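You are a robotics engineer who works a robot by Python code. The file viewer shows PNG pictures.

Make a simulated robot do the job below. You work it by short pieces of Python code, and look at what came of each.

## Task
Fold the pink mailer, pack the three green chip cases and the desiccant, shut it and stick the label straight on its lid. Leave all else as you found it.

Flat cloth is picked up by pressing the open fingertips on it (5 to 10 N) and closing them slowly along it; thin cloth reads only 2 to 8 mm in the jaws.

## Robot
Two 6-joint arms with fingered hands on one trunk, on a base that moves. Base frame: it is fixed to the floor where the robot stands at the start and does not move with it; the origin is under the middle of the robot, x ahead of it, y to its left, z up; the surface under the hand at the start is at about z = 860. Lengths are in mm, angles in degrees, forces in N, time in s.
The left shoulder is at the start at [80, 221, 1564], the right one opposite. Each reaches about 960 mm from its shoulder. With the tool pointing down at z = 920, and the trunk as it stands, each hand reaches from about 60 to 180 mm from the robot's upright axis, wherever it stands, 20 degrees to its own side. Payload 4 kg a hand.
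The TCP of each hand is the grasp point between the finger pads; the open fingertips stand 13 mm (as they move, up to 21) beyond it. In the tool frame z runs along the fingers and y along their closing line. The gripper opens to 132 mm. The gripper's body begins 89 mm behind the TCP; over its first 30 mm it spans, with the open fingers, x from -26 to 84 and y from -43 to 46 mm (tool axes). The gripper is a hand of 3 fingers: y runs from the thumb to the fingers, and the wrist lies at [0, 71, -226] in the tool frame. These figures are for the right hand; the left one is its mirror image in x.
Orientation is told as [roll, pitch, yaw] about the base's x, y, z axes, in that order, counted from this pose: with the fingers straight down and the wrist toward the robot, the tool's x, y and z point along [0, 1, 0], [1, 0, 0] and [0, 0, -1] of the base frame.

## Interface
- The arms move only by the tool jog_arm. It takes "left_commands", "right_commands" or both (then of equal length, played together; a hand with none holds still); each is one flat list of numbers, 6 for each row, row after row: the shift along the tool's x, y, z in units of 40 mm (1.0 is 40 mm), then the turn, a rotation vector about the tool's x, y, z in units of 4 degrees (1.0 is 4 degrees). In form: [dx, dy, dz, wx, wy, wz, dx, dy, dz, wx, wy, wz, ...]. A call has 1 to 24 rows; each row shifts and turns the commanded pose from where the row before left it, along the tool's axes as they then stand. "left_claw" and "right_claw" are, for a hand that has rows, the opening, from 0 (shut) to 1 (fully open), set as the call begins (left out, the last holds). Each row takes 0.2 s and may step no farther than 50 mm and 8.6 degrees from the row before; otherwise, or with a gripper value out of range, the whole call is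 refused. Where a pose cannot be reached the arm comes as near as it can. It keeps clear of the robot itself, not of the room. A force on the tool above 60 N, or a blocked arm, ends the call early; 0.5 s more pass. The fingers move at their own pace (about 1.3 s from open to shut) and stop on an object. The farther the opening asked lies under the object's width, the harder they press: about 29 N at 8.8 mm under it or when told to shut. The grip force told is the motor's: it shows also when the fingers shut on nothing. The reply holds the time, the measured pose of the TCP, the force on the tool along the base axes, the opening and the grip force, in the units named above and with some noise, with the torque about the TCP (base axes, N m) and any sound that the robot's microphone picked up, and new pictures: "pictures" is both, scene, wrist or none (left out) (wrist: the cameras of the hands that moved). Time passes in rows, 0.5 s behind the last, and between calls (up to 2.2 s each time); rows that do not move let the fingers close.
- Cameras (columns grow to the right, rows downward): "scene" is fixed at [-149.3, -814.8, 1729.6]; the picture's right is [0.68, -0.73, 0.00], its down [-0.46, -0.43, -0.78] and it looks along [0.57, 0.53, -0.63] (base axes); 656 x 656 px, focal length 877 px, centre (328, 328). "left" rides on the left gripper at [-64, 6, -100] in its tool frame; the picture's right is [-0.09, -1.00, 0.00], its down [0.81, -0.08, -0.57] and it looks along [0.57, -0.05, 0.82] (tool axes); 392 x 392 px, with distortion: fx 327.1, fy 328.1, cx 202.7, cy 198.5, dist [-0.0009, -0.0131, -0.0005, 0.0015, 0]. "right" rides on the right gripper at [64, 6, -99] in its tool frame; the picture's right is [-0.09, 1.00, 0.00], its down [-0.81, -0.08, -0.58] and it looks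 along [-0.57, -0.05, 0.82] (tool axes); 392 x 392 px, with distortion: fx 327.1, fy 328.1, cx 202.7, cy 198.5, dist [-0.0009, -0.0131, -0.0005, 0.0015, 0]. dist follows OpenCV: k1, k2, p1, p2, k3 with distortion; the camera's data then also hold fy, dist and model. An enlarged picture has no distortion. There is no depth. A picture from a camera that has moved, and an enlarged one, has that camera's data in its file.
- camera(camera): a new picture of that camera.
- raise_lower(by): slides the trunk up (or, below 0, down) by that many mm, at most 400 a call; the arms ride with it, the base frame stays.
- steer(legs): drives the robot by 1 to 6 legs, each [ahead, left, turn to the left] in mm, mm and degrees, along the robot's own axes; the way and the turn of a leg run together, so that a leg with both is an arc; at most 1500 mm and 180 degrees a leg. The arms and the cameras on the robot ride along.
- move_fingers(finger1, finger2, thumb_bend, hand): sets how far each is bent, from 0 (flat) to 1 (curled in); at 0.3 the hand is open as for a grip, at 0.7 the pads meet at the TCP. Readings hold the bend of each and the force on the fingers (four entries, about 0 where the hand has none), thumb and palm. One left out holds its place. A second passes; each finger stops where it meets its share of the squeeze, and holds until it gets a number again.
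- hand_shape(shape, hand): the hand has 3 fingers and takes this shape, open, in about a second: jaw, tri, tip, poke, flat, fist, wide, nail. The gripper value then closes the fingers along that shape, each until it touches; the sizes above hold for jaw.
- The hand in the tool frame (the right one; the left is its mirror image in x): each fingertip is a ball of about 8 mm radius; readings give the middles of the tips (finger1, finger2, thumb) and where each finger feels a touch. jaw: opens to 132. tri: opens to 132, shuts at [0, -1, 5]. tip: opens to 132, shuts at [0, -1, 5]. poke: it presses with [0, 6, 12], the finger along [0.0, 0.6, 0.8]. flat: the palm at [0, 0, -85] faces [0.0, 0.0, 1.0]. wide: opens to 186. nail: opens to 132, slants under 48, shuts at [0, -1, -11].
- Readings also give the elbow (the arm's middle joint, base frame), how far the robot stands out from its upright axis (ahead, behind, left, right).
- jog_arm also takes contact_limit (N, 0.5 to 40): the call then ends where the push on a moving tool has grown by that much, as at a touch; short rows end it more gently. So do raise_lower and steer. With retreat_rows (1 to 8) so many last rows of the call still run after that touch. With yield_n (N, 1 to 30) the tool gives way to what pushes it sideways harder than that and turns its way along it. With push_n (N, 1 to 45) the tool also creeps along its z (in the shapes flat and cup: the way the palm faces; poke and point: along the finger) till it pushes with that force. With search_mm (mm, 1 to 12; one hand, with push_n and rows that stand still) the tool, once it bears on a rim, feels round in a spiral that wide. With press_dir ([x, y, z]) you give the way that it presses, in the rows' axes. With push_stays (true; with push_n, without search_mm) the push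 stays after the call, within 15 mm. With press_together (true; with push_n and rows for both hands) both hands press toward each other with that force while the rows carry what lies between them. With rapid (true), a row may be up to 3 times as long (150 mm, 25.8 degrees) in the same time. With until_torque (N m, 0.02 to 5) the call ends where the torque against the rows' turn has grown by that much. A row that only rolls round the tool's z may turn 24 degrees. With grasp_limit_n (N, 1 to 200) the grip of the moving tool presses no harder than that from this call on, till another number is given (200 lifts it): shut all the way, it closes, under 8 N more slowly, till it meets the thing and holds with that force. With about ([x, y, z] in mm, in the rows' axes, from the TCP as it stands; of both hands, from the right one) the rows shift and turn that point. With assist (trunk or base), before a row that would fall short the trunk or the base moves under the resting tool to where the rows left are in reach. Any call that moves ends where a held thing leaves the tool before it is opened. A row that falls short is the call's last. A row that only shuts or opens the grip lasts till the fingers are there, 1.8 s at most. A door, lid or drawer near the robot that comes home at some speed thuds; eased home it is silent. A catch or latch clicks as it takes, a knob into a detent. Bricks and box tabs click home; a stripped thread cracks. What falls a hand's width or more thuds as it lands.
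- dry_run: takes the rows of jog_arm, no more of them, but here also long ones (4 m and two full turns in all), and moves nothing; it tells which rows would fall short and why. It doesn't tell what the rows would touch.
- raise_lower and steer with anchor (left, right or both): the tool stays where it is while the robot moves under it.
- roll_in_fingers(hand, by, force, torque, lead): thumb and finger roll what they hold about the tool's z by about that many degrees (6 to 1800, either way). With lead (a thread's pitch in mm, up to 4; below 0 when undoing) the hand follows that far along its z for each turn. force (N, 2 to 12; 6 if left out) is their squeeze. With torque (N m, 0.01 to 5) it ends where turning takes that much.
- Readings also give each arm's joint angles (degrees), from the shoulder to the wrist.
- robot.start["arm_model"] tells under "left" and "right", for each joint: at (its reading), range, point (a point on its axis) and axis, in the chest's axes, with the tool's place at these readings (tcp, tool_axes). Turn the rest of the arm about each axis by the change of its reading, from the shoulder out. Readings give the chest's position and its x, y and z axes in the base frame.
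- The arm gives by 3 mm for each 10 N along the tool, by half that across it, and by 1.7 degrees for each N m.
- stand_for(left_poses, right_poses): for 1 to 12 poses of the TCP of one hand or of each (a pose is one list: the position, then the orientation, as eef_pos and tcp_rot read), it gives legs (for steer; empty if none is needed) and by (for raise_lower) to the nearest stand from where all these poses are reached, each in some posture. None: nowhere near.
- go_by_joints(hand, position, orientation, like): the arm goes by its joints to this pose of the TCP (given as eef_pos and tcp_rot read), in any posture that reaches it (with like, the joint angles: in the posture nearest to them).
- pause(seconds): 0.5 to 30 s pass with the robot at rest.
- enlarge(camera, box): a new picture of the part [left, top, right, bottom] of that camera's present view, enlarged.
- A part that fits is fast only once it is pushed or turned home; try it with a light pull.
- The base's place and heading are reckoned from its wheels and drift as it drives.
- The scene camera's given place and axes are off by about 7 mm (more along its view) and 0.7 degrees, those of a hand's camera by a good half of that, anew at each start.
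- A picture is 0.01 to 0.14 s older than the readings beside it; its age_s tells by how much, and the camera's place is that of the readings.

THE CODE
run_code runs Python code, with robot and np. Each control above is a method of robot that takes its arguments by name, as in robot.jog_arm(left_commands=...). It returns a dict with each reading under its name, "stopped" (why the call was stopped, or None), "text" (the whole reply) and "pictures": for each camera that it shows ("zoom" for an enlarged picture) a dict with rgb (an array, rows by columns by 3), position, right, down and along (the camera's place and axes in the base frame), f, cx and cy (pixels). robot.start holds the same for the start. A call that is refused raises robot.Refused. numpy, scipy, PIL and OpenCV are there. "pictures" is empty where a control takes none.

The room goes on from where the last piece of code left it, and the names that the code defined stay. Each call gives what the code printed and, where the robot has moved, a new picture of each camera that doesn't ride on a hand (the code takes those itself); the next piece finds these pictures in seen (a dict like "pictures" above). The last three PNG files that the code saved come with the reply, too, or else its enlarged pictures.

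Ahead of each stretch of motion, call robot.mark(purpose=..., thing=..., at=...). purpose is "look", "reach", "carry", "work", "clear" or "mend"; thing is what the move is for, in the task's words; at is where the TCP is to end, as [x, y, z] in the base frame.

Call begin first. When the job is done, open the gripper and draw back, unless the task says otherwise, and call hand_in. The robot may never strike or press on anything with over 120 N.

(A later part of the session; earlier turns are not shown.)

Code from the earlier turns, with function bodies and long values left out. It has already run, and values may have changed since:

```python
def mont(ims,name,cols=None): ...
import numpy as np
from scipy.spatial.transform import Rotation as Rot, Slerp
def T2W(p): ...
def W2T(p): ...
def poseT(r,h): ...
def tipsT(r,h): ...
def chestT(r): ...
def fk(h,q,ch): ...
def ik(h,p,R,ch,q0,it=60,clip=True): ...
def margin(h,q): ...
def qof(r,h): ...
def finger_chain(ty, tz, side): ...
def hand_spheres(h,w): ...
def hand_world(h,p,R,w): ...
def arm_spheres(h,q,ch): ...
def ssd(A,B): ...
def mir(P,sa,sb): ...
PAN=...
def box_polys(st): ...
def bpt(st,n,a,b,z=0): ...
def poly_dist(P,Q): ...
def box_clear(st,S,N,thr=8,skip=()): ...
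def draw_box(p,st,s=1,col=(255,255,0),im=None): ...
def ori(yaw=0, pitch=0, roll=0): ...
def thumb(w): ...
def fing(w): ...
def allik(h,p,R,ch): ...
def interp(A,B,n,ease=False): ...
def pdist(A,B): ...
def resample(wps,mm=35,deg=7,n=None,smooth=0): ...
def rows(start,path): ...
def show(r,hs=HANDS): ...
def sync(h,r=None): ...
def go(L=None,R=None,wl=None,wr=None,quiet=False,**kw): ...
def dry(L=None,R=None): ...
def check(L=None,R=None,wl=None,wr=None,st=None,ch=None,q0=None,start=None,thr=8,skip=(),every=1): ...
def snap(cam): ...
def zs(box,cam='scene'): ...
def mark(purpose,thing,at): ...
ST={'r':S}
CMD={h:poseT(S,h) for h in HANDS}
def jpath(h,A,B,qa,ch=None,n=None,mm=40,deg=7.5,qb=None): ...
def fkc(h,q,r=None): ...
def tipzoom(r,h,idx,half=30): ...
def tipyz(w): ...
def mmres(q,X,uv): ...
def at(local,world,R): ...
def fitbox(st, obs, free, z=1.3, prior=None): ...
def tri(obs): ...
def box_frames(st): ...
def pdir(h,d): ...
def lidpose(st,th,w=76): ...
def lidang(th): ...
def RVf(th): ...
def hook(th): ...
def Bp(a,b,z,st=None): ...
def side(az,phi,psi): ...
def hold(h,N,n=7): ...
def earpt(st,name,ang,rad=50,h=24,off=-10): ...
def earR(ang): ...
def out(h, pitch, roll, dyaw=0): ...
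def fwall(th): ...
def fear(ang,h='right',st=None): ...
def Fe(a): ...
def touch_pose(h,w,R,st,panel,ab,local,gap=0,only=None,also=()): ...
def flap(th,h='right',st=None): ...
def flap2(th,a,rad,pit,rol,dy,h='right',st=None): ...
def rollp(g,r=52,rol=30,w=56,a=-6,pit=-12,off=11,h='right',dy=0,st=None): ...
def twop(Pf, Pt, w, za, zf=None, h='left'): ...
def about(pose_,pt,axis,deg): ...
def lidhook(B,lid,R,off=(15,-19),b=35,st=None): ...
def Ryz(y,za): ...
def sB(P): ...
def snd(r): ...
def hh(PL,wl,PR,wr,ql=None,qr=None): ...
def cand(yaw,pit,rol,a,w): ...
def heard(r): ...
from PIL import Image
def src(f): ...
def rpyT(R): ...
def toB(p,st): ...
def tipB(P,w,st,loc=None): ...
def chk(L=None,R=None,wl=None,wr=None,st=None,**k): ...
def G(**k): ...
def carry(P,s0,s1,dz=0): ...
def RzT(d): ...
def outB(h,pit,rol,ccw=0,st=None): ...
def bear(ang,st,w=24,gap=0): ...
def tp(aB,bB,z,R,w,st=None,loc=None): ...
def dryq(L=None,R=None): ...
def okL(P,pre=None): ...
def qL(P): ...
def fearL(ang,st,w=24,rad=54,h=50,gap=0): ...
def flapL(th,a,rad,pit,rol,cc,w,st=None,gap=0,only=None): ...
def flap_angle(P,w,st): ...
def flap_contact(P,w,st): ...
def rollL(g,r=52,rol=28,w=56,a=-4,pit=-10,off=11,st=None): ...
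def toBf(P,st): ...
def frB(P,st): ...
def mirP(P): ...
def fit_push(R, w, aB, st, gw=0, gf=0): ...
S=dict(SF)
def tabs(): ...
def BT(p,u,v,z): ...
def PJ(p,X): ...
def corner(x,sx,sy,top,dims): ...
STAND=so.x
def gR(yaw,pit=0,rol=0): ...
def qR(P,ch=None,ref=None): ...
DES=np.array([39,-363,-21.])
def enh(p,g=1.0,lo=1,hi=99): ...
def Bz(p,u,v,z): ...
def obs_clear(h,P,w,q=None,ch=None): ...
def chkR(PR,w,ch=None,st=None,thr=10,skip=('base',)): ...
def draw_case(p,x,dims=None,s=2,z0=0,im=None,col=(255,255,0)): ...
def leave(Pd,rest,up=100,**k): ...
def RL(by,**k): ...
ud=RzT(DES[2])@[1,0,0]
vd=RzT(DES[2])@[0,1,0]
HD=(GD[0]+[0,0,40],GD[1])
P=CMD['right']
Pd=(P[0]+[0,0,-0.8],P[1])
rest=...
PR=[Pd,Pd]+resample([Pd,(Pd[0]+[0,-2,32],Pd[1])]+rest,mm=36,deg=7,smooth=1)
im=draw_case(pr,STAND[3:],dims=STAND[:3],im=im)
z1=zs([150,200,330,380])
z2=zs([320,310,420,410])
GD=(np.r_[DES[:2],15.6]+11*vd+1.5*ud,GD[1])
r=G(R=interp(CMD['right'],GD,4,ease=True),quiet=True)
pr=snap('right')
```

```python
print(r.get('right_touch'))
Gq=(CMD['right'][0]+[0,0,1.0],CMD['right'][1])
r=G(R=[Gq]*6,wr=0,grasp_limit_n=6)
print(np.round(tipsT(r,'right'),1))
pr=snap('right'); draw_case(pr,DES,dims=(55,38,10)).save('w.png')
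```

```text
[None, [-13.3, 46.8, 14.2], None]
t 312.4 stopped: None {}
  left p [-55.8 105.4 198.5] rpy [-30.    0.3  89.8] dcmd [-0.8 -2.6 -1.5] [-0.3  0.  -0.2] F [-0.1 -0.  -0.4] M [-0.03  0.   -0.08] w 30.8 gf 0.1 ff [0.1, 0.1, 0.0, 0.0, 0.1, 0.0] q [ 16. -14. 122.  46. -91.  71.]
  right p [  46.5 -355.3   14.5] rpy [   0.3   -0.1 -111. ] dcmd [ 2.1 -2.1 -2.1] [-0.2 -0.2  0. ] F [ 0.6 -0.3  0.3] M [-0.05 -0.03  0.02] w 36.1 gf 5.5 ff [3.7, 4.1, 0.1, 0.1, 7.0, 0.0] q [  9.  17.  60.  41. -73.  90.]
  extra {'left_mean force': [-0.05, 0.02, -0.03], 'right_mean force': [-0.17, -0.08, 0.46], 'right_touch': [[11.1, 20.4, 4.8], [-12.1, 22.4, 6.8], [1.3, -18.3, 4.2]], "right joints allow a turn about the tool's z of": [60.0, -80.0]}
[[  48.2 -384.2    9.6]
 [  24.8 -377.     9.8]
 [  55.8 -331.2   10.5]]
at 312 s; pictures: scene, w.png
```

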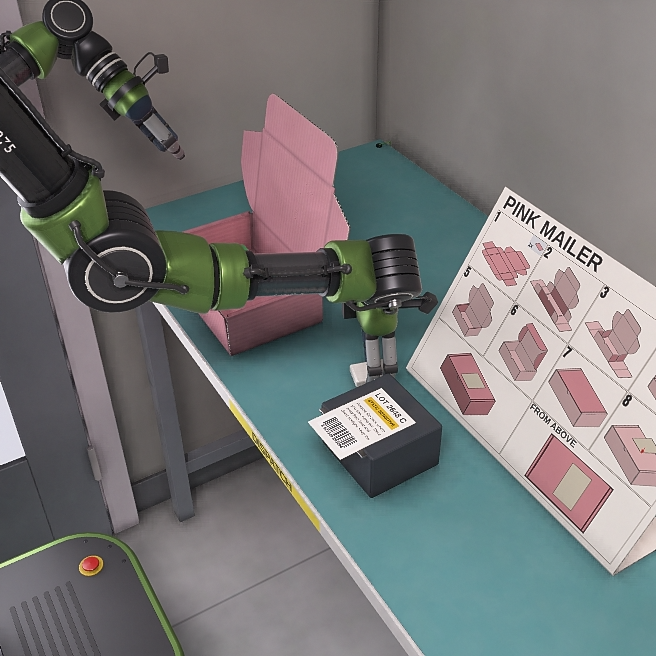

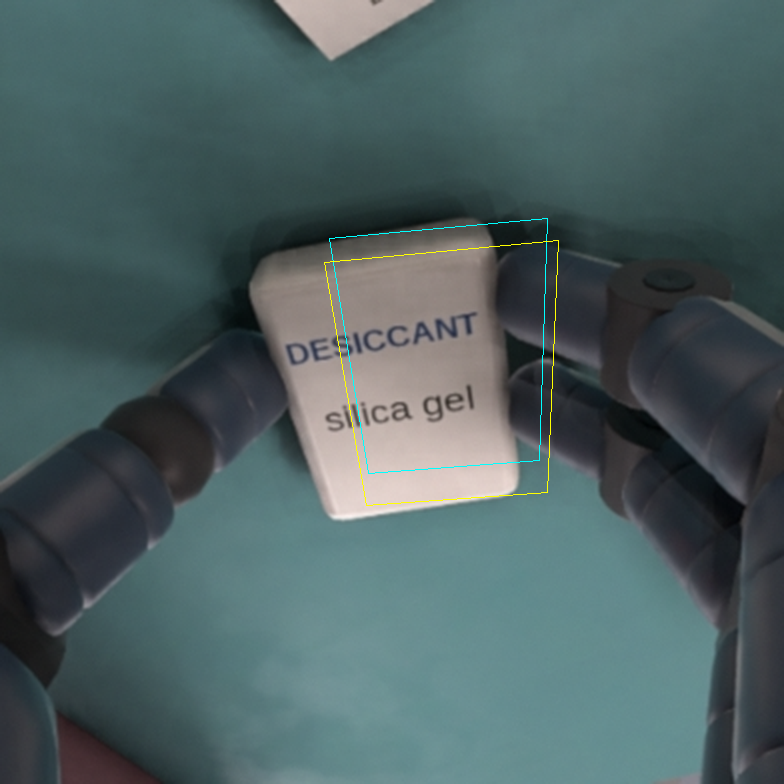

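```python
def stack_clear(P,w):
    A,N=hand_world('right',*P,w); Q=np.array([toB(x[:3],S) for x in A]); o=[]
    for c,dm in (((0.5,38.5,19.5),(55,75.2,33)),((-0.5,38,44),(75.2,55,17))):
        o.append((np.linalg.norm(np.clip(np.abs(Q-c)-np.array(dm)/2,0,None),axis=1)-A[:,3]).min())
    return round(min(o),1)
res=[]
for yw in (-90,-105,-120,-130):
  for aB in (-8,0,8):
    for bB in (-44,-48,-52,-56,-60):
        P=(Bp(aB,bB,18,S),gR(yw,-2)); q=qR(P)
        if q is None: continue
        c=box_clear(S,*hand_world('right',*P,48),40,('base',)); cm=min(c.items(),key=lambda kv:kv[1][1])
        res.append((float(min(cm[1][1],stack_clear(P,48))),yw,aB,bB,cm,stack_clear(P,48),int(q[-1])))
res.sort(key=lambda x:-x[0])
for yw in (-90,-105,-120,-130): print([x for x in res if x[1]==yw][0])
```

```text
(-3.6, -90, -8, -52, ('iR', ('f1', -0.3)), np.float64(-3.6), 97)
(-2.4, -105, -8, -52, ('iR', ('f1', -1.1)), np.float64(-2.4), 112)
(1.8, -120, -8, -52, ('iR', ('f1', 1.8)), np.float64(1.9), 129)
(6.0, -130, 8, -48, ('iR', ('f1', 9.8)), np.float64(6.0), 142)
at 312 s; pictures: none, as the robot has not moved
```

```python
sync('right'); P=CMD['right']
Rp=gR(-136,-1)
PLD=(Bp(6,-50,18.2,S),Rp); HVD=(Bp(6,-50,70,S),Rp)
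wp=[P,(P[0]+[0,3,40],P[1]),(np.array([30.,-345,98]),gR(-113,-1)),(np.array([-15.,-310,114]),gR(-119,-1)),(np.array([-36.,-225,116]),gR(-128,-1)),(np.array([-31.,-142,106]),gR(-135,-1)),HVD]
PR=resample(wp,mm=34,deg=7,smooth=1)
chkR(PR+[PLD],[37]*len(PR)+[48],thr=18); print(dryq(R=PR+[PLD]),[stack_clear((PLD[0]+[0,0,d],Rp),46) for d in (0,10,20,30,50)])
```

```text
0 [  46 -353   46] [  9  16  67  40 -77  94] dq6  {'stand': ('f1', np.float64(23.6))} {} 
1 [  38 -349   77] [  9  13  76  39 -81  99] dq9  {} {} 
2 [  23 -339  101] [  8  10  85  38 -83 105] dq8  {} {} 
3 [  -2 -320  109] [  5   5  92  37 -82 111] dq7  {} {} 
4 [ -19 -295  114] [  2   2  97  35 -79 117] dq6  {} {} 
5 [ -26 -264  115] [ -3   0  99  32 -74 125] dq7  {} {} 
6 [ -34 -233  116] [ -8  -1 100  28 -70 132] dq7  {} {} 
7 [ -35 -201  113] [-14  -1 100  24 -67 140] dq7  {} {} 
8 [ -33 -170  109] [-19   1  97  20 -63 147] dq7  {} {} 
9 [ -31 -141  101] [-23   2  94  16 -59 154] dq6  {} {} 
10 [ -29 -132   70] [-24   3  88  15 -54 155] dq6  {} {} 
11 [ -29 -132   18] [-24   5  78  17 -45 151] dq10  {} {'eFR': ('f1', 13.3), 'oR': ('f1', 16.3), 'sR': ('f1', 11.9), 'iR': ('f1', 10.3)} tab5
ok [np.float64(11.7), np.float64(14.1), np.float64(17.1), np.float64(20.8), np.float64(30.8)]
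at 312 s; pictures: scene
```

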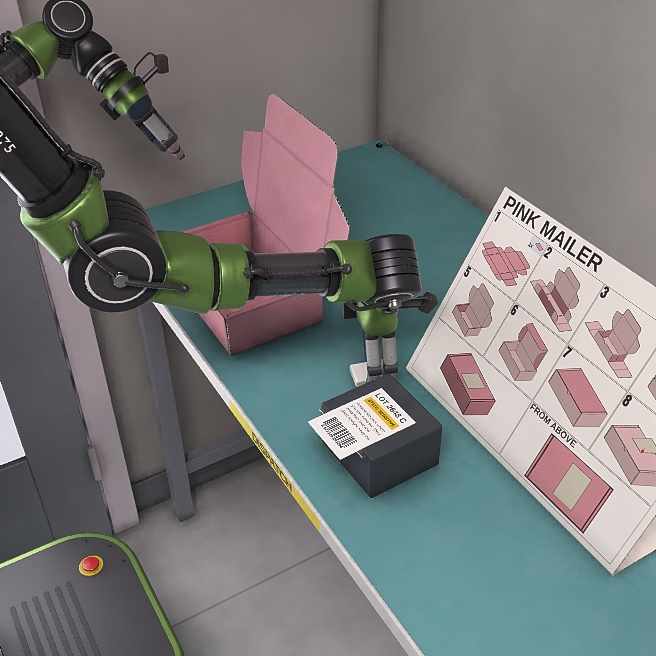

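```python
mark('carry','desiccant',PLD[0])
r=G(R=PR,quiet=True); print(r['stopped'],np.round(toB(poseT(r,'right')[0],S),1),r['right_grip_width'])
if r['stopped'] is None and r['right_grip_width']>30:
    sync('right')
    r=G(R=interp(CMD['right'],PLD,4,ease=True))
    print(np.round(toB(poseT(r,'right')[0],S),1))
z1=zs([180,215,330,365]); pr=snap('right'); mont([z1,Image.fromarray(pr['rgb']).resize((656,656))],'z1.png')
```

```text
None [  4.2 -51.2  71.6] 35.8
t 316.6 stopped: None {}
  left p [-55.9 105.9 198.5] rpy [-30.    0.3  89.8] dcmd [-0.9 -2.1 -1.5] [-0.3  0.  -0.2] F [-0.5  0.2 -0.9] M [-0.01 -0.01 -0.01] w 30.8 gf 0.1 ff [0.0, 0.0, 0.1, 0.1, 0.0, 0.0] q [ 16. -13. 121.  46. -91.  71.]
  right p [ -27.3 -131.    18.5] rpy [   0.8   -0.2 -136.3] dcmd [1.7 1.5 0.3] [ 0.   0.3 -0.3] F [-0.1 -0.5  0.4] M [ 0.01  0.   -0.03] w 35.8 gf 5.8 ff [3.4, 3.4, 0.1, 0.1, 6.7, 0.0] q [-24.   4.  78.  17. -45. 152.]
  extra {'right_touch': [[10.5, 20.8, 5.5], [-12.9, 22.2, 6.2], [0.3, -19.5, 3.6]], "right joints allow a turn about the tool's z of": [10.0, -330.0]}
[  7.7 -48.5  18.5]
at 317 s; pictures: scene, z1.png
```

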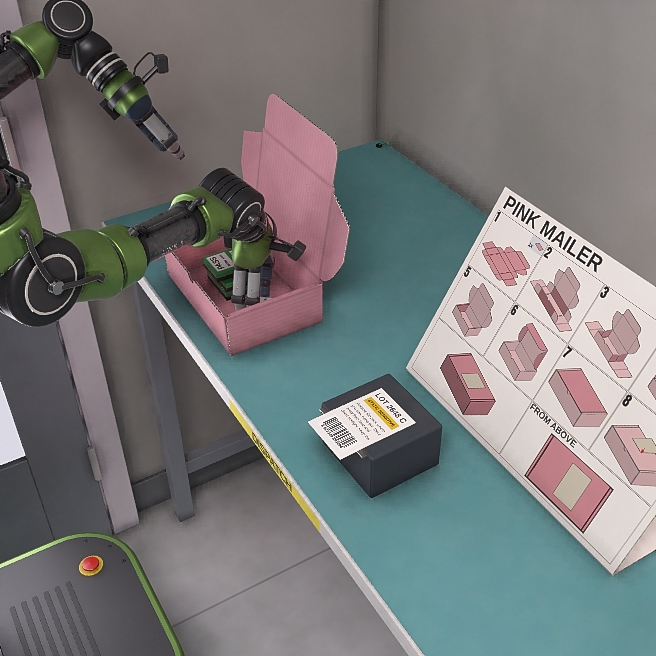

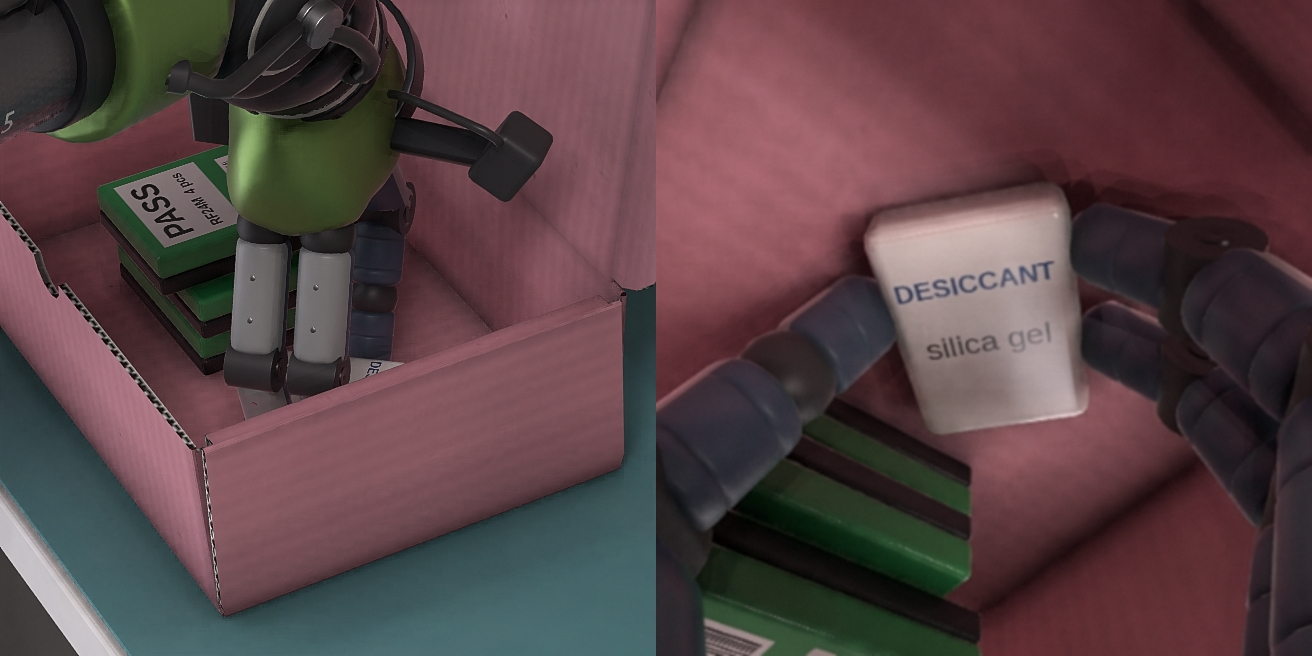

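```python
ZL=zs([200,80,400,280])
mont([draw_box(ZL,S,1),ZL],'z1.png')
for k in ('lid','wR','wL','B','F'): print(k,S[k])
```

```text
lid -7.817351207284715
wR 7.5152190482911125
wL 1.3473151055388375
B 87.5
F 88.5
at 317 s; pictures: z1.png
```

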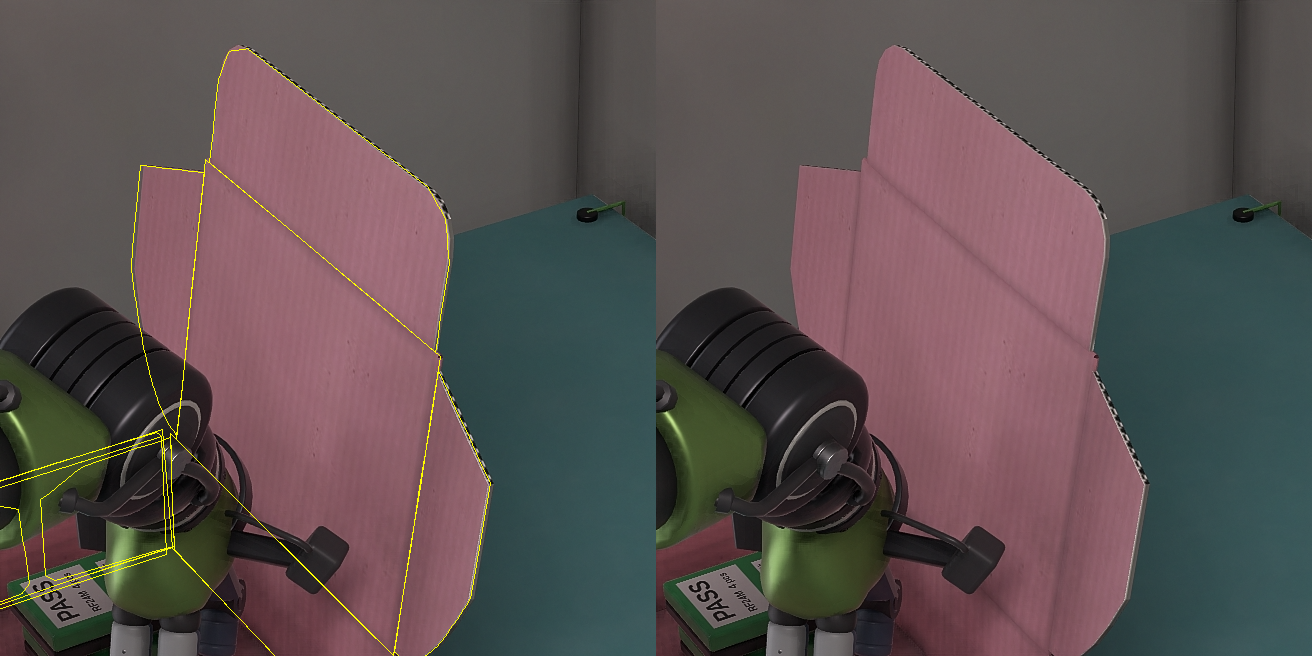

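```python
def lidfr(st):
    o=np.array(bpt(st,'lid',152.6,0,0)); u=(np.array(bpt(st,'lid',252.6,0,0))-o)/100; s=(np.array(bpt(st,'lid',152.6,100,0))-o)/100
    v=np.cross(s,u); 
    if v@(np.array(bpt(st,'lid',152.6,0,10))-o)<0: v=-v
    return o,u,s,v      # hinge, up the lid, left, inner normal
print([np.round(x,3) for x in lidfr(S)])
def clr(h,P,w,st,panels,parts=None):
    A,N=hand_world(h,*P,w); N=np.array(N)
    if parts: m=np.array([any(n.startswith(p) for p in parts) for n in N]); A=A[m]; N=N[m]
    c=box_clear(st,A,N,thr=200,skip=[k for k in PAN if k not in panels])
    return min(c.values(),key=lambda x:x[1]) if c else ('',200)
def tuckpose(beta,ut,w,bB,st,gap=0,h='left'):
    o,u,s,v=lidfr(st); b_=np.radians(beta)
    y=np.cos(b_)*u-np.sin(b_)*v; z=-np.sin(b_)*u-np.cos(b_)*v; R=np.c_[np.cross(y,z),y,z]
    P=at(thumb(w),o+(155+ut)*u+bB*s+(9.6+gap)*v,R)
    return P
def tuck_beta(psi,ut,w,bB,st):
    lo,hi=-45,45
    for b_ in np.arange(45,-45,-0.5):
        if clr('left',tuckpose(b_,ut,w,bB,st),w,dict(st,tuck=psi),['tuck'],['f'])[1]<=0: return b_
WT_=70; bT=50
for psi,ut in [(0,-12),(10,-12),(20,-12),(30,-13),(40,-17),(50,-24),(60,-33),(70,-44),(80,-55),(90,-66),(100,-76)]:
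    b_=tuck_beta(psi,ut,WT_,bT,S)
    if b_ is None: print(psi,None); continue
    P=tuckpose(b_,ut,WT_,bT,S); q=qL(P)
    o,u,s,v=lidfr(S); ft=P[0]+P[1]@fing(WT_)-o-155*u
    ps_=np.radians(psi); e=np.cos(ps_)*u+np.sin(ps_)*v; n=np.sin(ps_)*u-np.cos(ps_)*v
    print(psi,ut,'beta',b_,np.round(P[0]),'q',None if q is None else np.round(q),'tip rho,off',round(ft@e),round(ft@n),clr('left',P,WT_,dict(S,tuck=psi),['tuck'],['f']),clr('left',P,WT_,dict(S,tuck=psi),['tuck','lid'],['th','palm','cam']), hh(P,WT_,poseT(ST['r'],'right'),46,q,qof(ST['r'],'right')) if q is not None else '')
```

```text
[array([ 48.17, -82.5 ,  73.93]), array([0.18, 0.  , 0.98]), array([0., 1., 0.]), array([-0.98, -0.  ,  0.18])]
0 -12 beta 12.0 [ 77. -32. 258.] q [-21.  -0. 111. -10. -85.  20.] tip rho,off 73 9 ('f1', -0.1) ('thtip', -0.1) (np.float64(39.3), np.str_('cam'), np.str_('wrist'))
10 -12 beta 0.5 [ 69. -32. 260.] q [-23.  -6. 111. -16. -69.  24.] tip rho,off 75 5 ('f1tip', -0.1) ('thtip', -0.1) (np.float64(22.6), np.str_('cam'), np.str_('wrist'))
20 None
30 None
40 None
50 -24 beta -28.5 [ 45. -32. 245.] q [-27. -13.  95. -59. -30.  66.] tip rho,off 72 8 ('f1', -0.1) ('thtip', -0.1) (np.float64(-4.8), np.str_('cam'), np.str_('wrist'))
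60 -33 beta -28.0 [ 43. -32. 236.] q [-27. -13.  94. -60. -30.  67.] tip rho,off 65 13 ('f1', -0.0) ('thtip', -0.1) (np.float64(-7.5), np.str_('cam'), np.str_('wrist'))
70 -44 beta -27.5 [ 42. -32. 225.] q [-27. -12.  92. -61. -29.  69.] tip rho,off 57 15 ('f1', -0.2) ('thtip', -0.1) (np.float64(-9.3), np.str_('cam'), np.str_('wrist'))
80 -55 beta -27.5 [ 40. -32. 215.] q [-28. -12.  90. -64. -29.  73.] tip rho,off 52 14 ('f1', -0.3) ('thtip', -0.1) (np.float64(-10.0), np.str_('cam'), np.str_('wrist'))
90 -66 beta -28.0 [ 38. -32. 204.] q [-28. -12.  87. -69. -28.  78.] tip rho,off 49 11 ('f1', -0.1) ('thtip', -0.1) (np.float64(-11.3), np.str_('cam'), np.str_('wrist'))
100 -76 beta -28.0 [ 36. -32. 194.] q [-28. -11.  85. -72. -27.  82.] tip rho,off 48 10 ('f1', -0.0) ('thtip', -0.1) (np.float64(-9.9), np.str_('cam'), np.str_('wrist'))
at 317 s; pictures: none, as the robot has not moved
```

```python
def tuckpose(beta,ut,w,bB,st,gap=0,yw=8):
    o,u,s,v=lidfr(st); b_=np.radians(beta)
    y=np.cos(b_)*u-np.sin(b_)*v; z=-np.sin(b_)*u-np.cos(b_)*v; R=np.c_[np.cross(y,z),y,z]
    R=Rot.from_rotvec(-np.radians(yw)*u).as_matrix()@R
    return at(thumb(w),o+(155+ut)*u+bB*s+(9.6+gap)*v,R)
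def tuck_beta(psi,ut,w,bB,st,b0=50):
    for b_ in np.arange(b0,-45,-0.5):
        if clr('left',tuckpose(b_,ut,w,bB,st),w,dict(st,tuck=psi),['tuck'],['f'])[1]<=0: return b_
WT_=46; bT=72; TK=[]
b0=42
for psi,ut in [(0,-13),(10,-13),(20,-13),(30,-14),(40,-16),(50,-20),(60,-26),(70,-32),(80,-39),(90,-46),(100,-52)]:
    b_=tuck_beta(psi,ut,WT_,bT,S,b0)
    if b_ is None: print(psi,None); continue
    b0=b_+6
    P=tuckpose(b_,ut,WT_,bT,S); q=qL(P); TK.append((psi,ut,b_,P))
    o,u,s,v=lidfr(S); ft=P[0]+P[1]@fing(WT_)-o-155*u
    ps_=np.radians(psi); e=np.cos(ps_)*u+np.sin(ps_)*v; n=np.sin(ps_)*u-np.cos(ps_)*v
    print(psi,ut,'beta',b_,np.round(P[0]),'q',None if q is None else np.round(q),'tip',round(ft@e),round(ft@n),clr('left',P,WT_,dict(S,tuck=psi),['tuck'],['f']),clr('left',P,WT_,dict(S,tuck=psi),['tuck','lid'],['th','palm','cam']), [str(x) for x in hh(P,WT_,poseT(ST['r'],'right'),46,q,qof(ST['r'],'right'))] if q is not None else '')
```

```text
0 -13 beta 37.5 [ 85. -13. 240.] q [ -12.   13.  103.    1. -113.    5.] tip 36 29 ('f1', -0.0) ('thtip', -0.1) ['85.7', 'cam', 'wrist']
10 -13 beta 27.5 [ 80. -12. 243.] q [ -12.    6.  108.    0. -102.    5.] tip 38 27 ('f1', -0.1) ('thtip', -0.1) ['73.3', 'cam', 'wrist']
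20 -13 beta 17.5 [ 75. -11. 245.] q [-13.  -0. 112.  -1. -89.   6.] tip 40 25 ('f1', -0.4) ('thtip', -0.1) ['62.1', 'cam', 'wrist']
30 -14 beta 8.0 [ 70. -11. 246.] q [-14.  -6. 112.  -2. -75.   6.] tip 42 24 ('f1', -0.1) ('thtip', -0.1) ['52.8', 'cam', 'wrist']
40 -16 beta -1.5 [ 65. -10. 244.] q [-14. -10. 111.  -4. -59.   8.] tip 42 22 ('f1', -0.4) ('thtip', -0.1) ['45.7', 'cam', 'wrist']
50 -20 beta -8.0 [ 60.  -9. 240.] q [-15. -13. 108.  -6. -48.  10.] tip 40 21 ('f1', -0.0) ('thtip', -0.1) ['42.6', 'cam', 'wrist']
60 -26 beta -12.5 [ 57.  -9. 234.] q [-15. -14. 105.  -8. -40.  12.] tip 37 20 ('f1', 0.0) ('thtip', -0.1) ['38.5', 'cam', 'wrist']
70 -32 beta -18.0 [ 53.  -9. 228.] q [-16. -15. 101. -12. -29.  16.] tip 36 17 ('f1', -0.1) ('thtip', -0.1) ['32.7', 'cam', 'wrist']
80 -39 beta -23.0 [ 49.  -8. 220.] q [-16. -15.  96. -20. -20.  24.] tip 36 13 ('f1', -0.2) ('thtip', -0.1) ['28.1', 'cam', 'wrist']
90 -46 beta -28.0 [ 45.  -8. 212.] q [-16. -14.  91. -39. -12.  43.] tip 38 10 ('f1', -0.4) ('thtip', -0.1) ['24.2', 'cam', 'wrist']
100 -52 beta -29.5 [ 43.  -8. 206.] q [-16. -14.  88. -54.  -9.  58.] tip 38 10 ('f2tip', -0.0) ('thtip', -0.1) ['23.5', 'cam', 'wrist']
at 317 s; pictures: none, as the robot has not moved
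```

```python
WT_=56; bT=70; TK=[]
b0=42
for psi,ut,gp in [(0,-13,0),(10,-13,0),(20,-13,0),(30,-15,0),(40,-21,0),(50,-30,0),(60,-40,1),(70,-50,3),(80,-59,6),(90,-66,9),(98,-71,11)]:
    b_=None
    for bb in np.arange(b0,-45,-0.5):
        if clr('left',tuckpose(bb,ut,WT_,bT,S,gp),WT_,dict(S,tuck=psi),['tuck'],['f'])[1]<=0: b_=bb;break
    if b_ is None: print(psi,None); continue
    b0=b_+12
    P=tuckpose(b_,ut,WT_,bT,S,gp); q=qL(P); TK.append((psi,ut,b_,P))
    o,u,s,v=lidfr(S); ft=P[0]+P[1]@fing(WT_)-o-155*u
    ps_=np.radians(psi); e=np.cos(ps_)*u+np.sin(ps_)*v; n=np.sin(ps_)*u-np.cos(ps_)*v
    print(psi,ut,'beta',b_,np.round(P[0]),'q',None if q is None else np.round(q),'tip',round(ft@e),round(ft@n),clr('left',P,WT_,dict(S,tuck=psi),['tuck'],['f']),clr('left',P,WT_,dict(S,tuck=psi),['tuck','lid'],['th','palm','cam']), [str(x) for x in hh(P,WT_,poseT(ST['r'],'right'),46,q,qof(ST['r'],'right'))] if q is not None else '')
```

```text
0 -13 beta 29.5 [ 84. -15. 246.] q [ -13.    8.  107.    1. -105.    5.] tip 50 27 ('f1', 0.0) ('thtip', -0.1) ['77.5', 'cam', 'wrist']
10 -13 beta 19.0 [ 79. -14. 249.] q [-13.   1. 111.  -1. -92.   6.] tip 52 24 ('f1', -0.1) ('thtip', -0.1) ['64.9', 'cam', 'wrist']
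20 -13 beta 7.0 [ 71. -13. 252.] q [-14.  -6. 113.  -2. -74.   7.] tip 55 20 ('f1', -0.1) ('thtip', -0.1) ['52.6', 'cam', 'wrist']
30 -15 beta -1.5 [ 66. -12. 250.] q [-15. -10. 112.  -4. -61.   8.] tip 55 20 ('f1', -0.1) ('thtip', -0.1) ['45.4', 'cam', 'wrist']
40 -21 beta -4.5 [ 63. -12. 244.] q [-15. -11. 110.  -5. -55.   9.] tip 49 22 ('f1', -0.1) ('thtip', -0.1) ['42.3', 'cam', 'wrist']
50 -30 beta -5.5 [ 60. -11. 236.] q [-15. -12. 108.  -5. -51.  10.] tip 39 23 ('f1', -0.3) ('thtip', -0.1) ['40.7', 'cam', 'wrist']
60 -40 beta -6.0 [ 57. -11. 226.] q [-15. -13. 107.  -6. -49.  10.] tip 31 19 ('f1', -0.0) ('thtip', 0.9) ['38.1', 'cam', 'wrist']
70 -50 beta -7.0 [ 53. -11. 216.] q [-16. -13. 105.  -7. -46.  11.] tip 27 14 ('f1', -0.3) ('thtip', 2.9) ['33.7', 'cam', 'wrist']
80 -59 beta -4.5 [ 50. -12. 208.] q [-16. -13. 106.  -6. -48.  11.] tip 22 10 ('f1tip', -0.1) ('thtip', 5.9) ['32.5', 'cam', 'wrist']
90 -66 beta 7.5 [ 53. -13. 201.] q [-15.  -9. 108.  -3. -67.   8.] tip 8 6 ('f1tip', -3.7) ('thtip', 8.9) ['36.5', 'cam', 'wrist']
98 -71 beta 19.5 [ 58. -14. 194.] q [-14.  -3. 107.  -1. -84.   7.] tip -4 -3 ('f1', -8.7) ('thtip', 10.9) ['41.1', 'cam', 'wrist']
at 317 s; pictures: none, as the robot has not moved
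```

```python
TK=[(0,-13,29.5,0),(10,-13,19,0),(20,-13,7,0),(30,-15,-1.5,0)]
for psi,b_,gp in [(40,-7,0),(50,-10,1),(60,-12,3),(70,-13,6),(80,-14,9),(90,-14,12),(97,-14,14)]:
    for ut in np.arange(-10,-90,-0.5):
        if clr('left',tuckpose(b_,ut,WT_,bT,S,gp),WT_,dict(S,tuck=psi),['tuck'],['f'])[1]<=0: break
    TK.append((psi,ut,b_,gp))
PT=[tuckpose(b_,ut,WT_,bT,S,gp) for psi,ut,b_,gp in TK]
o,u,s,v=lidfr(S)
for k,P in zip(TK,PT):
    psi=k[0]; q=qL(P); ft=P[0]+P[1]@fing(WT_)-o-155*u
    ps_=np.radians(psi); e=np.cos(ps_)*u+np.sin(ps_)*v; n=np.sin(ps_)*u-np.cos(ps_)*v
    print(k,np.round(P[0]),np.round(q),'tip',round(ft@e),round(ft@n),clr('left',P,WT_,dict(S,tuck=psi),['tuck'],['f']),[str(x) for x in hh(P,WT_,poseT(ST['r'],'right'),46,q,qof(ST['r'],'right'))])
# approach: fingertips over the top edge
AP=[tuckpose(14,24,WT_,bT,S,40),tuckpose(20,24,WT_,bT,S,16),tuckpose(25,14,WT_,bT,S,6),tuckpose(29,-1,WT_,bT,S,3)]
for P in AP: print(np.round(P[0]),np.round(qL(P)),clr('left',P,WT_,S,['tuck'],['f']),clr('left',P,WT_,S,['tuck','lid'],['th']))
sync('left')
PA=resample([CMD['left'],(np.array([-15.,50,252]),interp(CMD['left'],AP[0],2)[0][1])]+AP,mm=30,deg=7.5,smooth=1)
check(L=PA,R=[poseT(ST['r'],'right')]*len(PA),wl=WT_,wr=46,st=S,thr=15,skip=('base','iR','oR','sR','eFR','eBR'))
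print(dryq(L=PA)); print(dryq(L=PA[1::3]+AP[-1:]+PT))
```

```text
(0, -13, 29.5, 0) [ 84. -15. 246.] [ -13.    8.  107.    1. -105.    5.] tip 50 27 ('f1', 0.0) ['77.5', 'cam', 'wrist']
(10, -13, 19, 0) [ 79. -14. 249.] [-13.   1. 111.  -1. -92.   6.] tip 52 24 ('f1', -0.1) ['64.9', 'cam', 'wrist']
(20, -13, 7, 0) [ 71. -13. 252.] [-14.  -6. 113.  -2. -74.   7.] tip 55 20 ('f1', -0.1) ['52.6', 'cam', 'wrist']
(30, -15, -1.5, 0) [ 66. -12. 250.] [-15. -10. 112.  -4. -61.   8.] tip 55 20 ('f1', -0.1) ['45.4', 'cam', 'wrist']
(40, np.float64(-20.0), -7, 0) [ 61. -11. 245.] [-15. -12. 109.  -6. -51.  10.] tip 51 20 ('f2', -0.2) ['41.5', 'cam', 'wrist']
(50, np.float64(-26.0), -10, 1) [ 57. -11. 239.] [-15. -13. 107.  -7. -45.  11.] tip 46 21 ('f1', -0.3) ['39.9', 'cam', 'wrist']
(60, np.float64(-34.0), -12, 3) [ 52. -11. 232.] [-16. -14. 106.  -9. -40.  13.] tip 42 19 ('f1', 0.0) ['36.7', 'cam', 'wrist']
(70, np.float64(-44.0), -13, 6) [ 47. -11. 222.] [-16. -15. 104. -10. -37.  14.] tip 38 15 ('f1', -0.0) ['33.2', 'cam', 'wrist']
(80, np.float64(-54.5), -14, 9) [ 42. -11. 212.] [-16. -16. 102. -11. -33.  16.] tip 37 10 ('f1', -0.2) ['31.3', 'cam', 'wrist']
(90, np.float64(-61.5), -14, 12) [ 37. -11. 206.] [-17. -16. 101. -12. -32.  17.] tip 38 9 ('f2tip', -0.3) ['31.3', 'cam', 'wrist']
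(97, np.float64(-66.0), -14, 14) [ 35. -11. 202.] [-17. -16. 101. -13. -32.  17.] tip 39 10 ('f2tip', -0.2) ['31.7', 'cam', 'wrist']
[ 43. -13. 294.] [-15.  -4. 123.  -2. -93.   7.] ('f2tip', 30.6) ('thtip', 39.9)
[ 70. -14. 288.] [ -13.    3.  117.   -1. -100.    6.] ('f2tip', 15.4) ('thtip', 15.9)
[ 81. -14. 275.] [ -13.    7.  112.    0. -104.    5.] ('f1tip', 9.2) ('thtip', 5.9)
[ 83. -14. 259.] [ -13.    8.  109.    0. -106.    5.] ('f1', 5.7) ('thtip', 2.9)
 0 | l [-50  98 206] q[ 13 -13 122  43 -92  68] | r [ -27 -131   18] q[-24   5  77  17 -45 152] tab5 
 1 | l [-44  90 214] q[ 10 -12 123  40 -92  64] | r [ -27 -131   18] q[-24   5  77  17 -45 152] tab5 
 2 | l [-38  82 222] q[  7 -12 124  36 -93  60] | r [ -27 -131   18] q[-24   5  77  17 -45 152] tab5 
 3 | l [-32  73 230] q[  4 -12 125  33 -94  56] | r [ -27 -131   18] q[-24   5  77  17 -45 152] tab5 
 4 | l [-26  65 237] q[  2 -11 125  29 -95  52] | r [ -27 -131   18] q[-24   5  77  17 -45 152] tab5 
 5 | l [-20  57 245] q[ -1 -11 126  25 -95  48] | r [ -27 -131   18] q[-24   5  77  17 -45 152] tab5 
 6 | l [-14  49 253] q[ -3 -10 126  22 -96  43] | r [ -27 -131   18] q[-24   5  77  17 -45 152] tab5 
 7 | l [ -6  40 259] q[ -6  -9 126  18 -96  38] | r [ -27 -131   18] q[-24   5  77  17 -45 152] tab5 
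 8 | l [  3  31 265] q[ -8  -8 126  14 -96  33] | r [ -27 -131   18] q[-24   5  77  17 -45 152] tab5 
 9 | l [ 11  22 271] q[-10  -8 125  11 -95  28] | r [ -27 -131   18] q[-24   5  77  17 -45 152] tab5 
10 | l [ 19  12 277] q[-11  -7 124   7 -95  23] | r [ -27 -131   18] q[-24   5  77  17 -45 152] tab5 
11 | l [ 28   3 283] q[-13  -6 124   4 -94  17] | r [ -27 -131   18] q[-24   5  77  17 -45 152] tab5 
12 | l [ 36  -6 289] q[-14  -5 123   1 -94  12] | r [ -27 -131   18] q[-24   5  77  17 -45 152] tab5 
13 | l [ 49 -13 293] q[-15  -3 121  -2 -94   7] | r [ -27 -131   18] q[-24   5  77  17 -45 152] tab5 
14 | l [ 74 -14 283] q[ -13    4  115    0 -102    6] l{tuck: (f1tip, 11.0)} | r [ -27 -131   18] q[-24   5  77  17 -45 152] tab5 
15 | l [ 83 -14 259] q[ -13    9  109    0 -106    5] l{lid: (thtip, 2.9), tuck: (thtip, 2.9)} | r [ -27 -131   18] q[-24   5  77  17 -45 152] tab5 
ok
ok
at 317 s; pictures: scene
```

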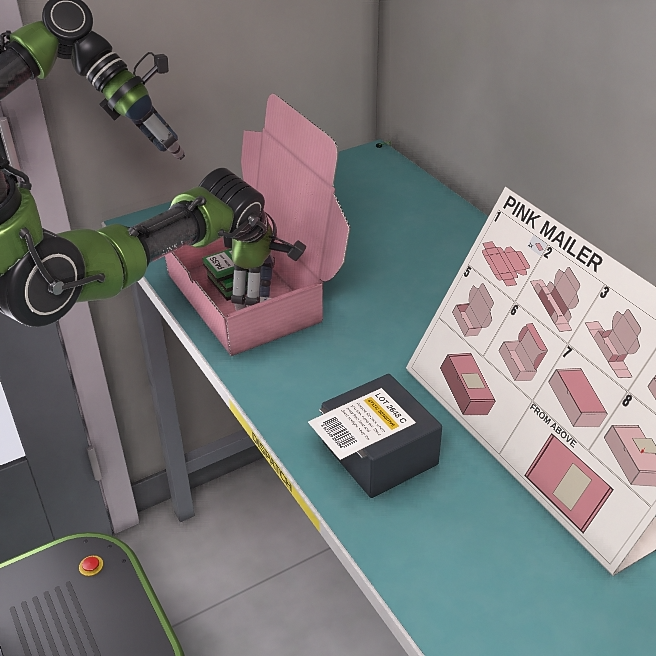

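```python
sync('right'); Q=CMD['right']
PA=resample([CMD['left'],(np.array([-15.,50,252]),interp(CMD['left'],AP[0],2)[0][1])]+AP[:3],mm=30,deg=7.8,smooth=1)
PR=[Q,Q,Q]+[(Q[0]+[0,0,-d],Q[1]) for d in (2,4,6)]
mark('reach','pink mailer (tuck flap)',AP[2][0])
r=G(L=PA,R=PR,wl=WT_,wr=47)
pl=snap('left'); ZL=zs([180,30,400,250])
mont([draw_box(pl,S,2),Image.fromarray(pl['rgb']).resize((784,784))],'w.png'); mont([draw_box(ZL,S,1),ZL],'z1.png')
```

```text
t 321.0 stopped: None {}
  left p [ 81.9 -13.4 276.4] rpy [ -2.4 -54.9  -5.8] dcmd [0.9 0.7 1.1] [ 0.  -0.1  0.2] F [-0.5 -1.  -0.7] M [ 0.   -0.01  0.01] w 56.2 gf 0.1 ff [0.0, 0.0, 0.1, 0.0, 0.0, 0.1] q [ -13.    6.  113.   -0. -104.    6.]
  right p [ -26.8 -130.2   16.9] rpy [   0.8   -0.2 -136.4] dcmd [0.5 0.8 4.4] [ 0.   0.  -0.1] F [-1.8  0.7 10.6] M [-0.04  0.26 -0.04] w 47.4 gf 0.0 ff [0.0, 8.6, 0.0, 0.1, 1.6, 0.0] q [-24.   5.  78.  17. -45. 152.]
  extra {'right_touch': [None, [-14.2, 32.9, 13.8], [-5.3, -34.7, 14.4]], "left joints allow a turn about the tool's z of": [180.0, -160.0], "right joints allow a turn about the tool's z of": [10.0, -330.0]}
at 321 s; pictures: scene, w.png, z1.png
```

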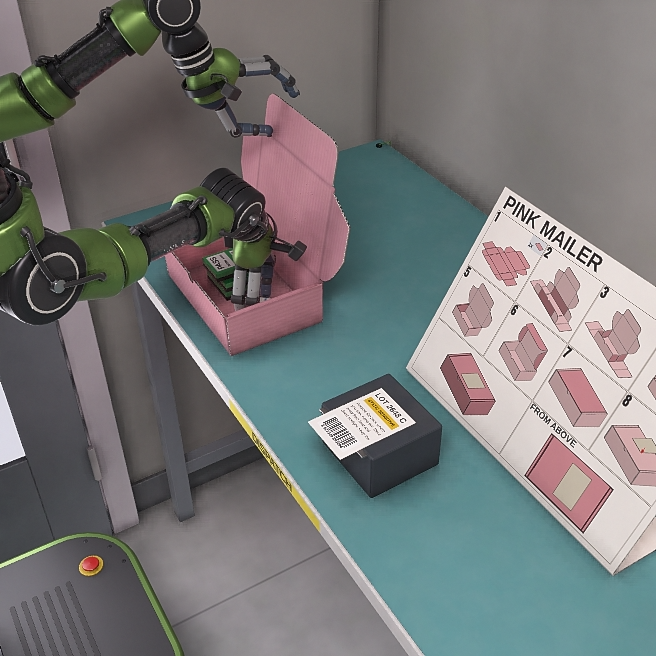

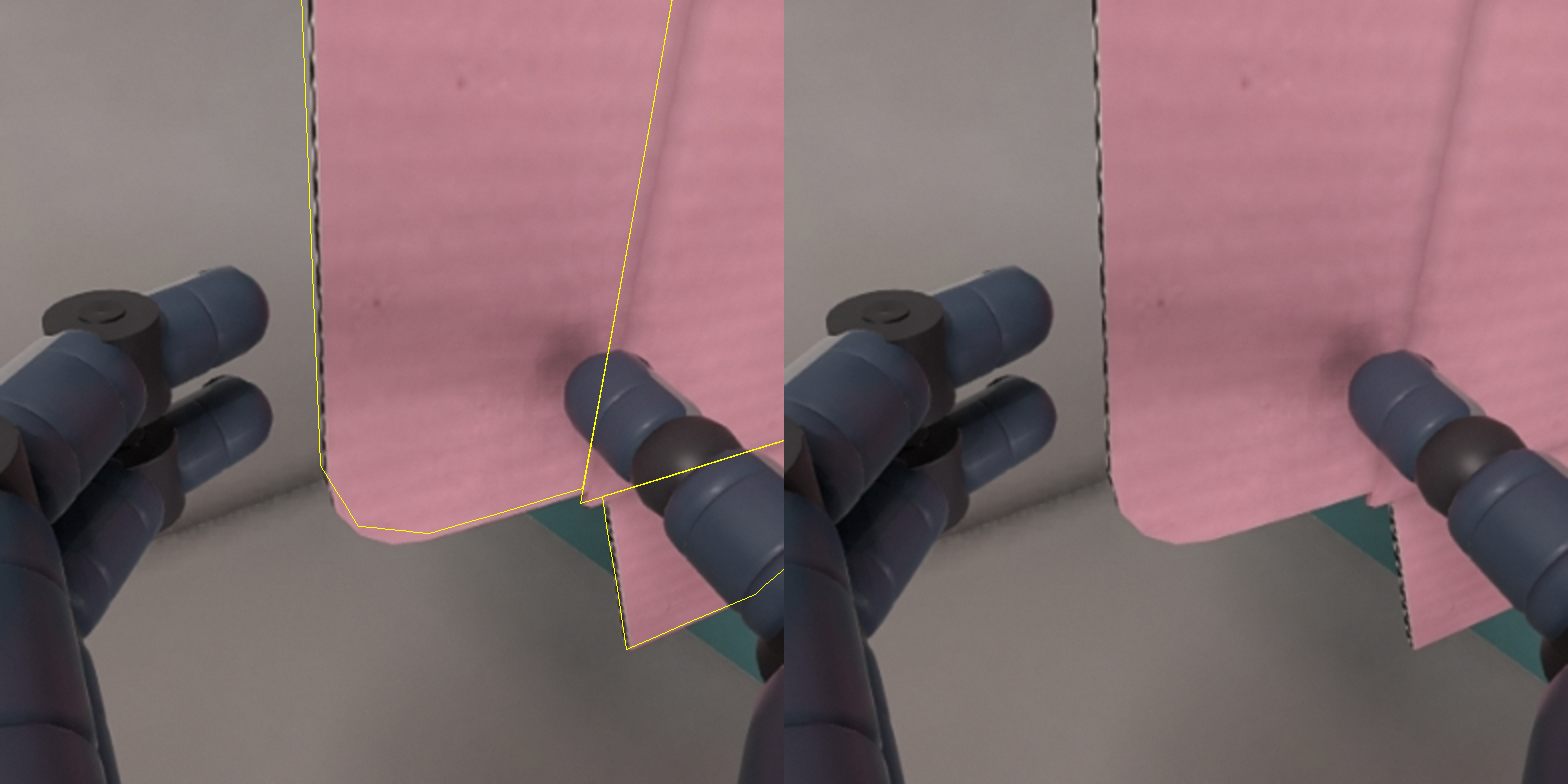

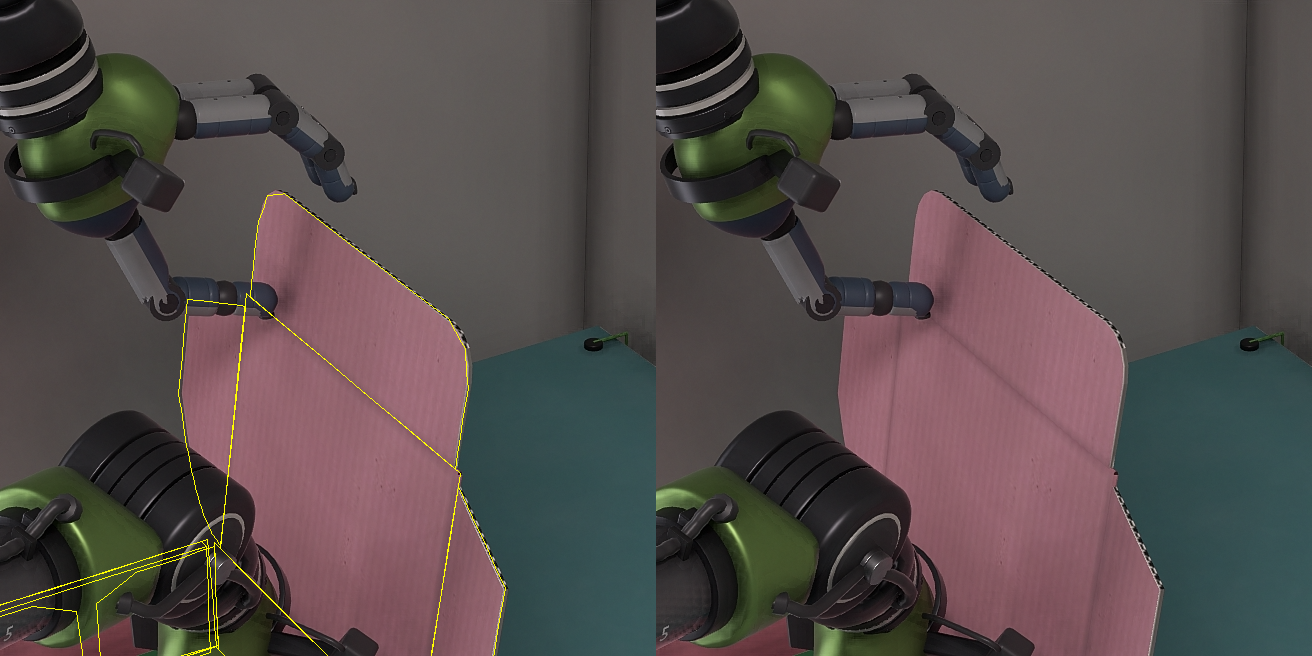

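```python
sync('left')
PTs=[(p-3*u,R) for p,R in PT]
PF=resample([CMD['left'],(AP[3][0]-2*u,AP[3][1])]+PTs,mm=11,deg=5.5)
t=dryq(L=PF); print(t,len(PF))
if t=='ok':
    mark('work','pink mailer (fold tuck flap)',PF[-1][0])
    r=G(L=PF)
    S['tuck']=97
    pl=snap('left'); ZL=zs([180,60,400,280])
    mont([draw_box(pl,S,2),Image.fromarray(pl['rgb']).resize((784,784))],'w.png'); mont([draw_box(ZL,S,1),ZL],'z1.png')
```

```text
ok 15
t 324.6 stopped: None {}
  left p [ 34.  -12.7 203.6] rpy [-164.   -85.7  156. ] dcmd [-0.2 -1.9  4.5] [ 0.2 -0.4 -0.1] F [-1.  -1.4  4.5] M [ 0.08 -0.01  0.01] w 57.9 gf 0.1 ff [2.6, 2.5, 0.0, 0.0, 0.0, 0.1] q [-18. -17. 101. -14. -32.  18.]
  right p [ -27.  -130.4   17.1] rpy [   0.8   -0.3 -136.4] dcmd [0.3 0.6 4.6] [-0.1  0.1 -0.1] F [-0.6  0.8  8.8] M [-0.16  0.31 -0.03] w 46.8 gf 0.0 ff [0.0, 9.3, 0.0, 0.1, 0.1, 0.0] q [-24.   5.  77.  17. -45. 152.]
  extra {'left_touch': [[-12.1, 32.4, 3.9], [10.9, 33.4, 4.0], None], 'right_touch': [None, [-15.1, 34.3, 14.4], None], "left joints allow a turn about the tool's z of": [170.0, -150.0]}
at 325 s; pictures: scene, w.png, z1.png
```

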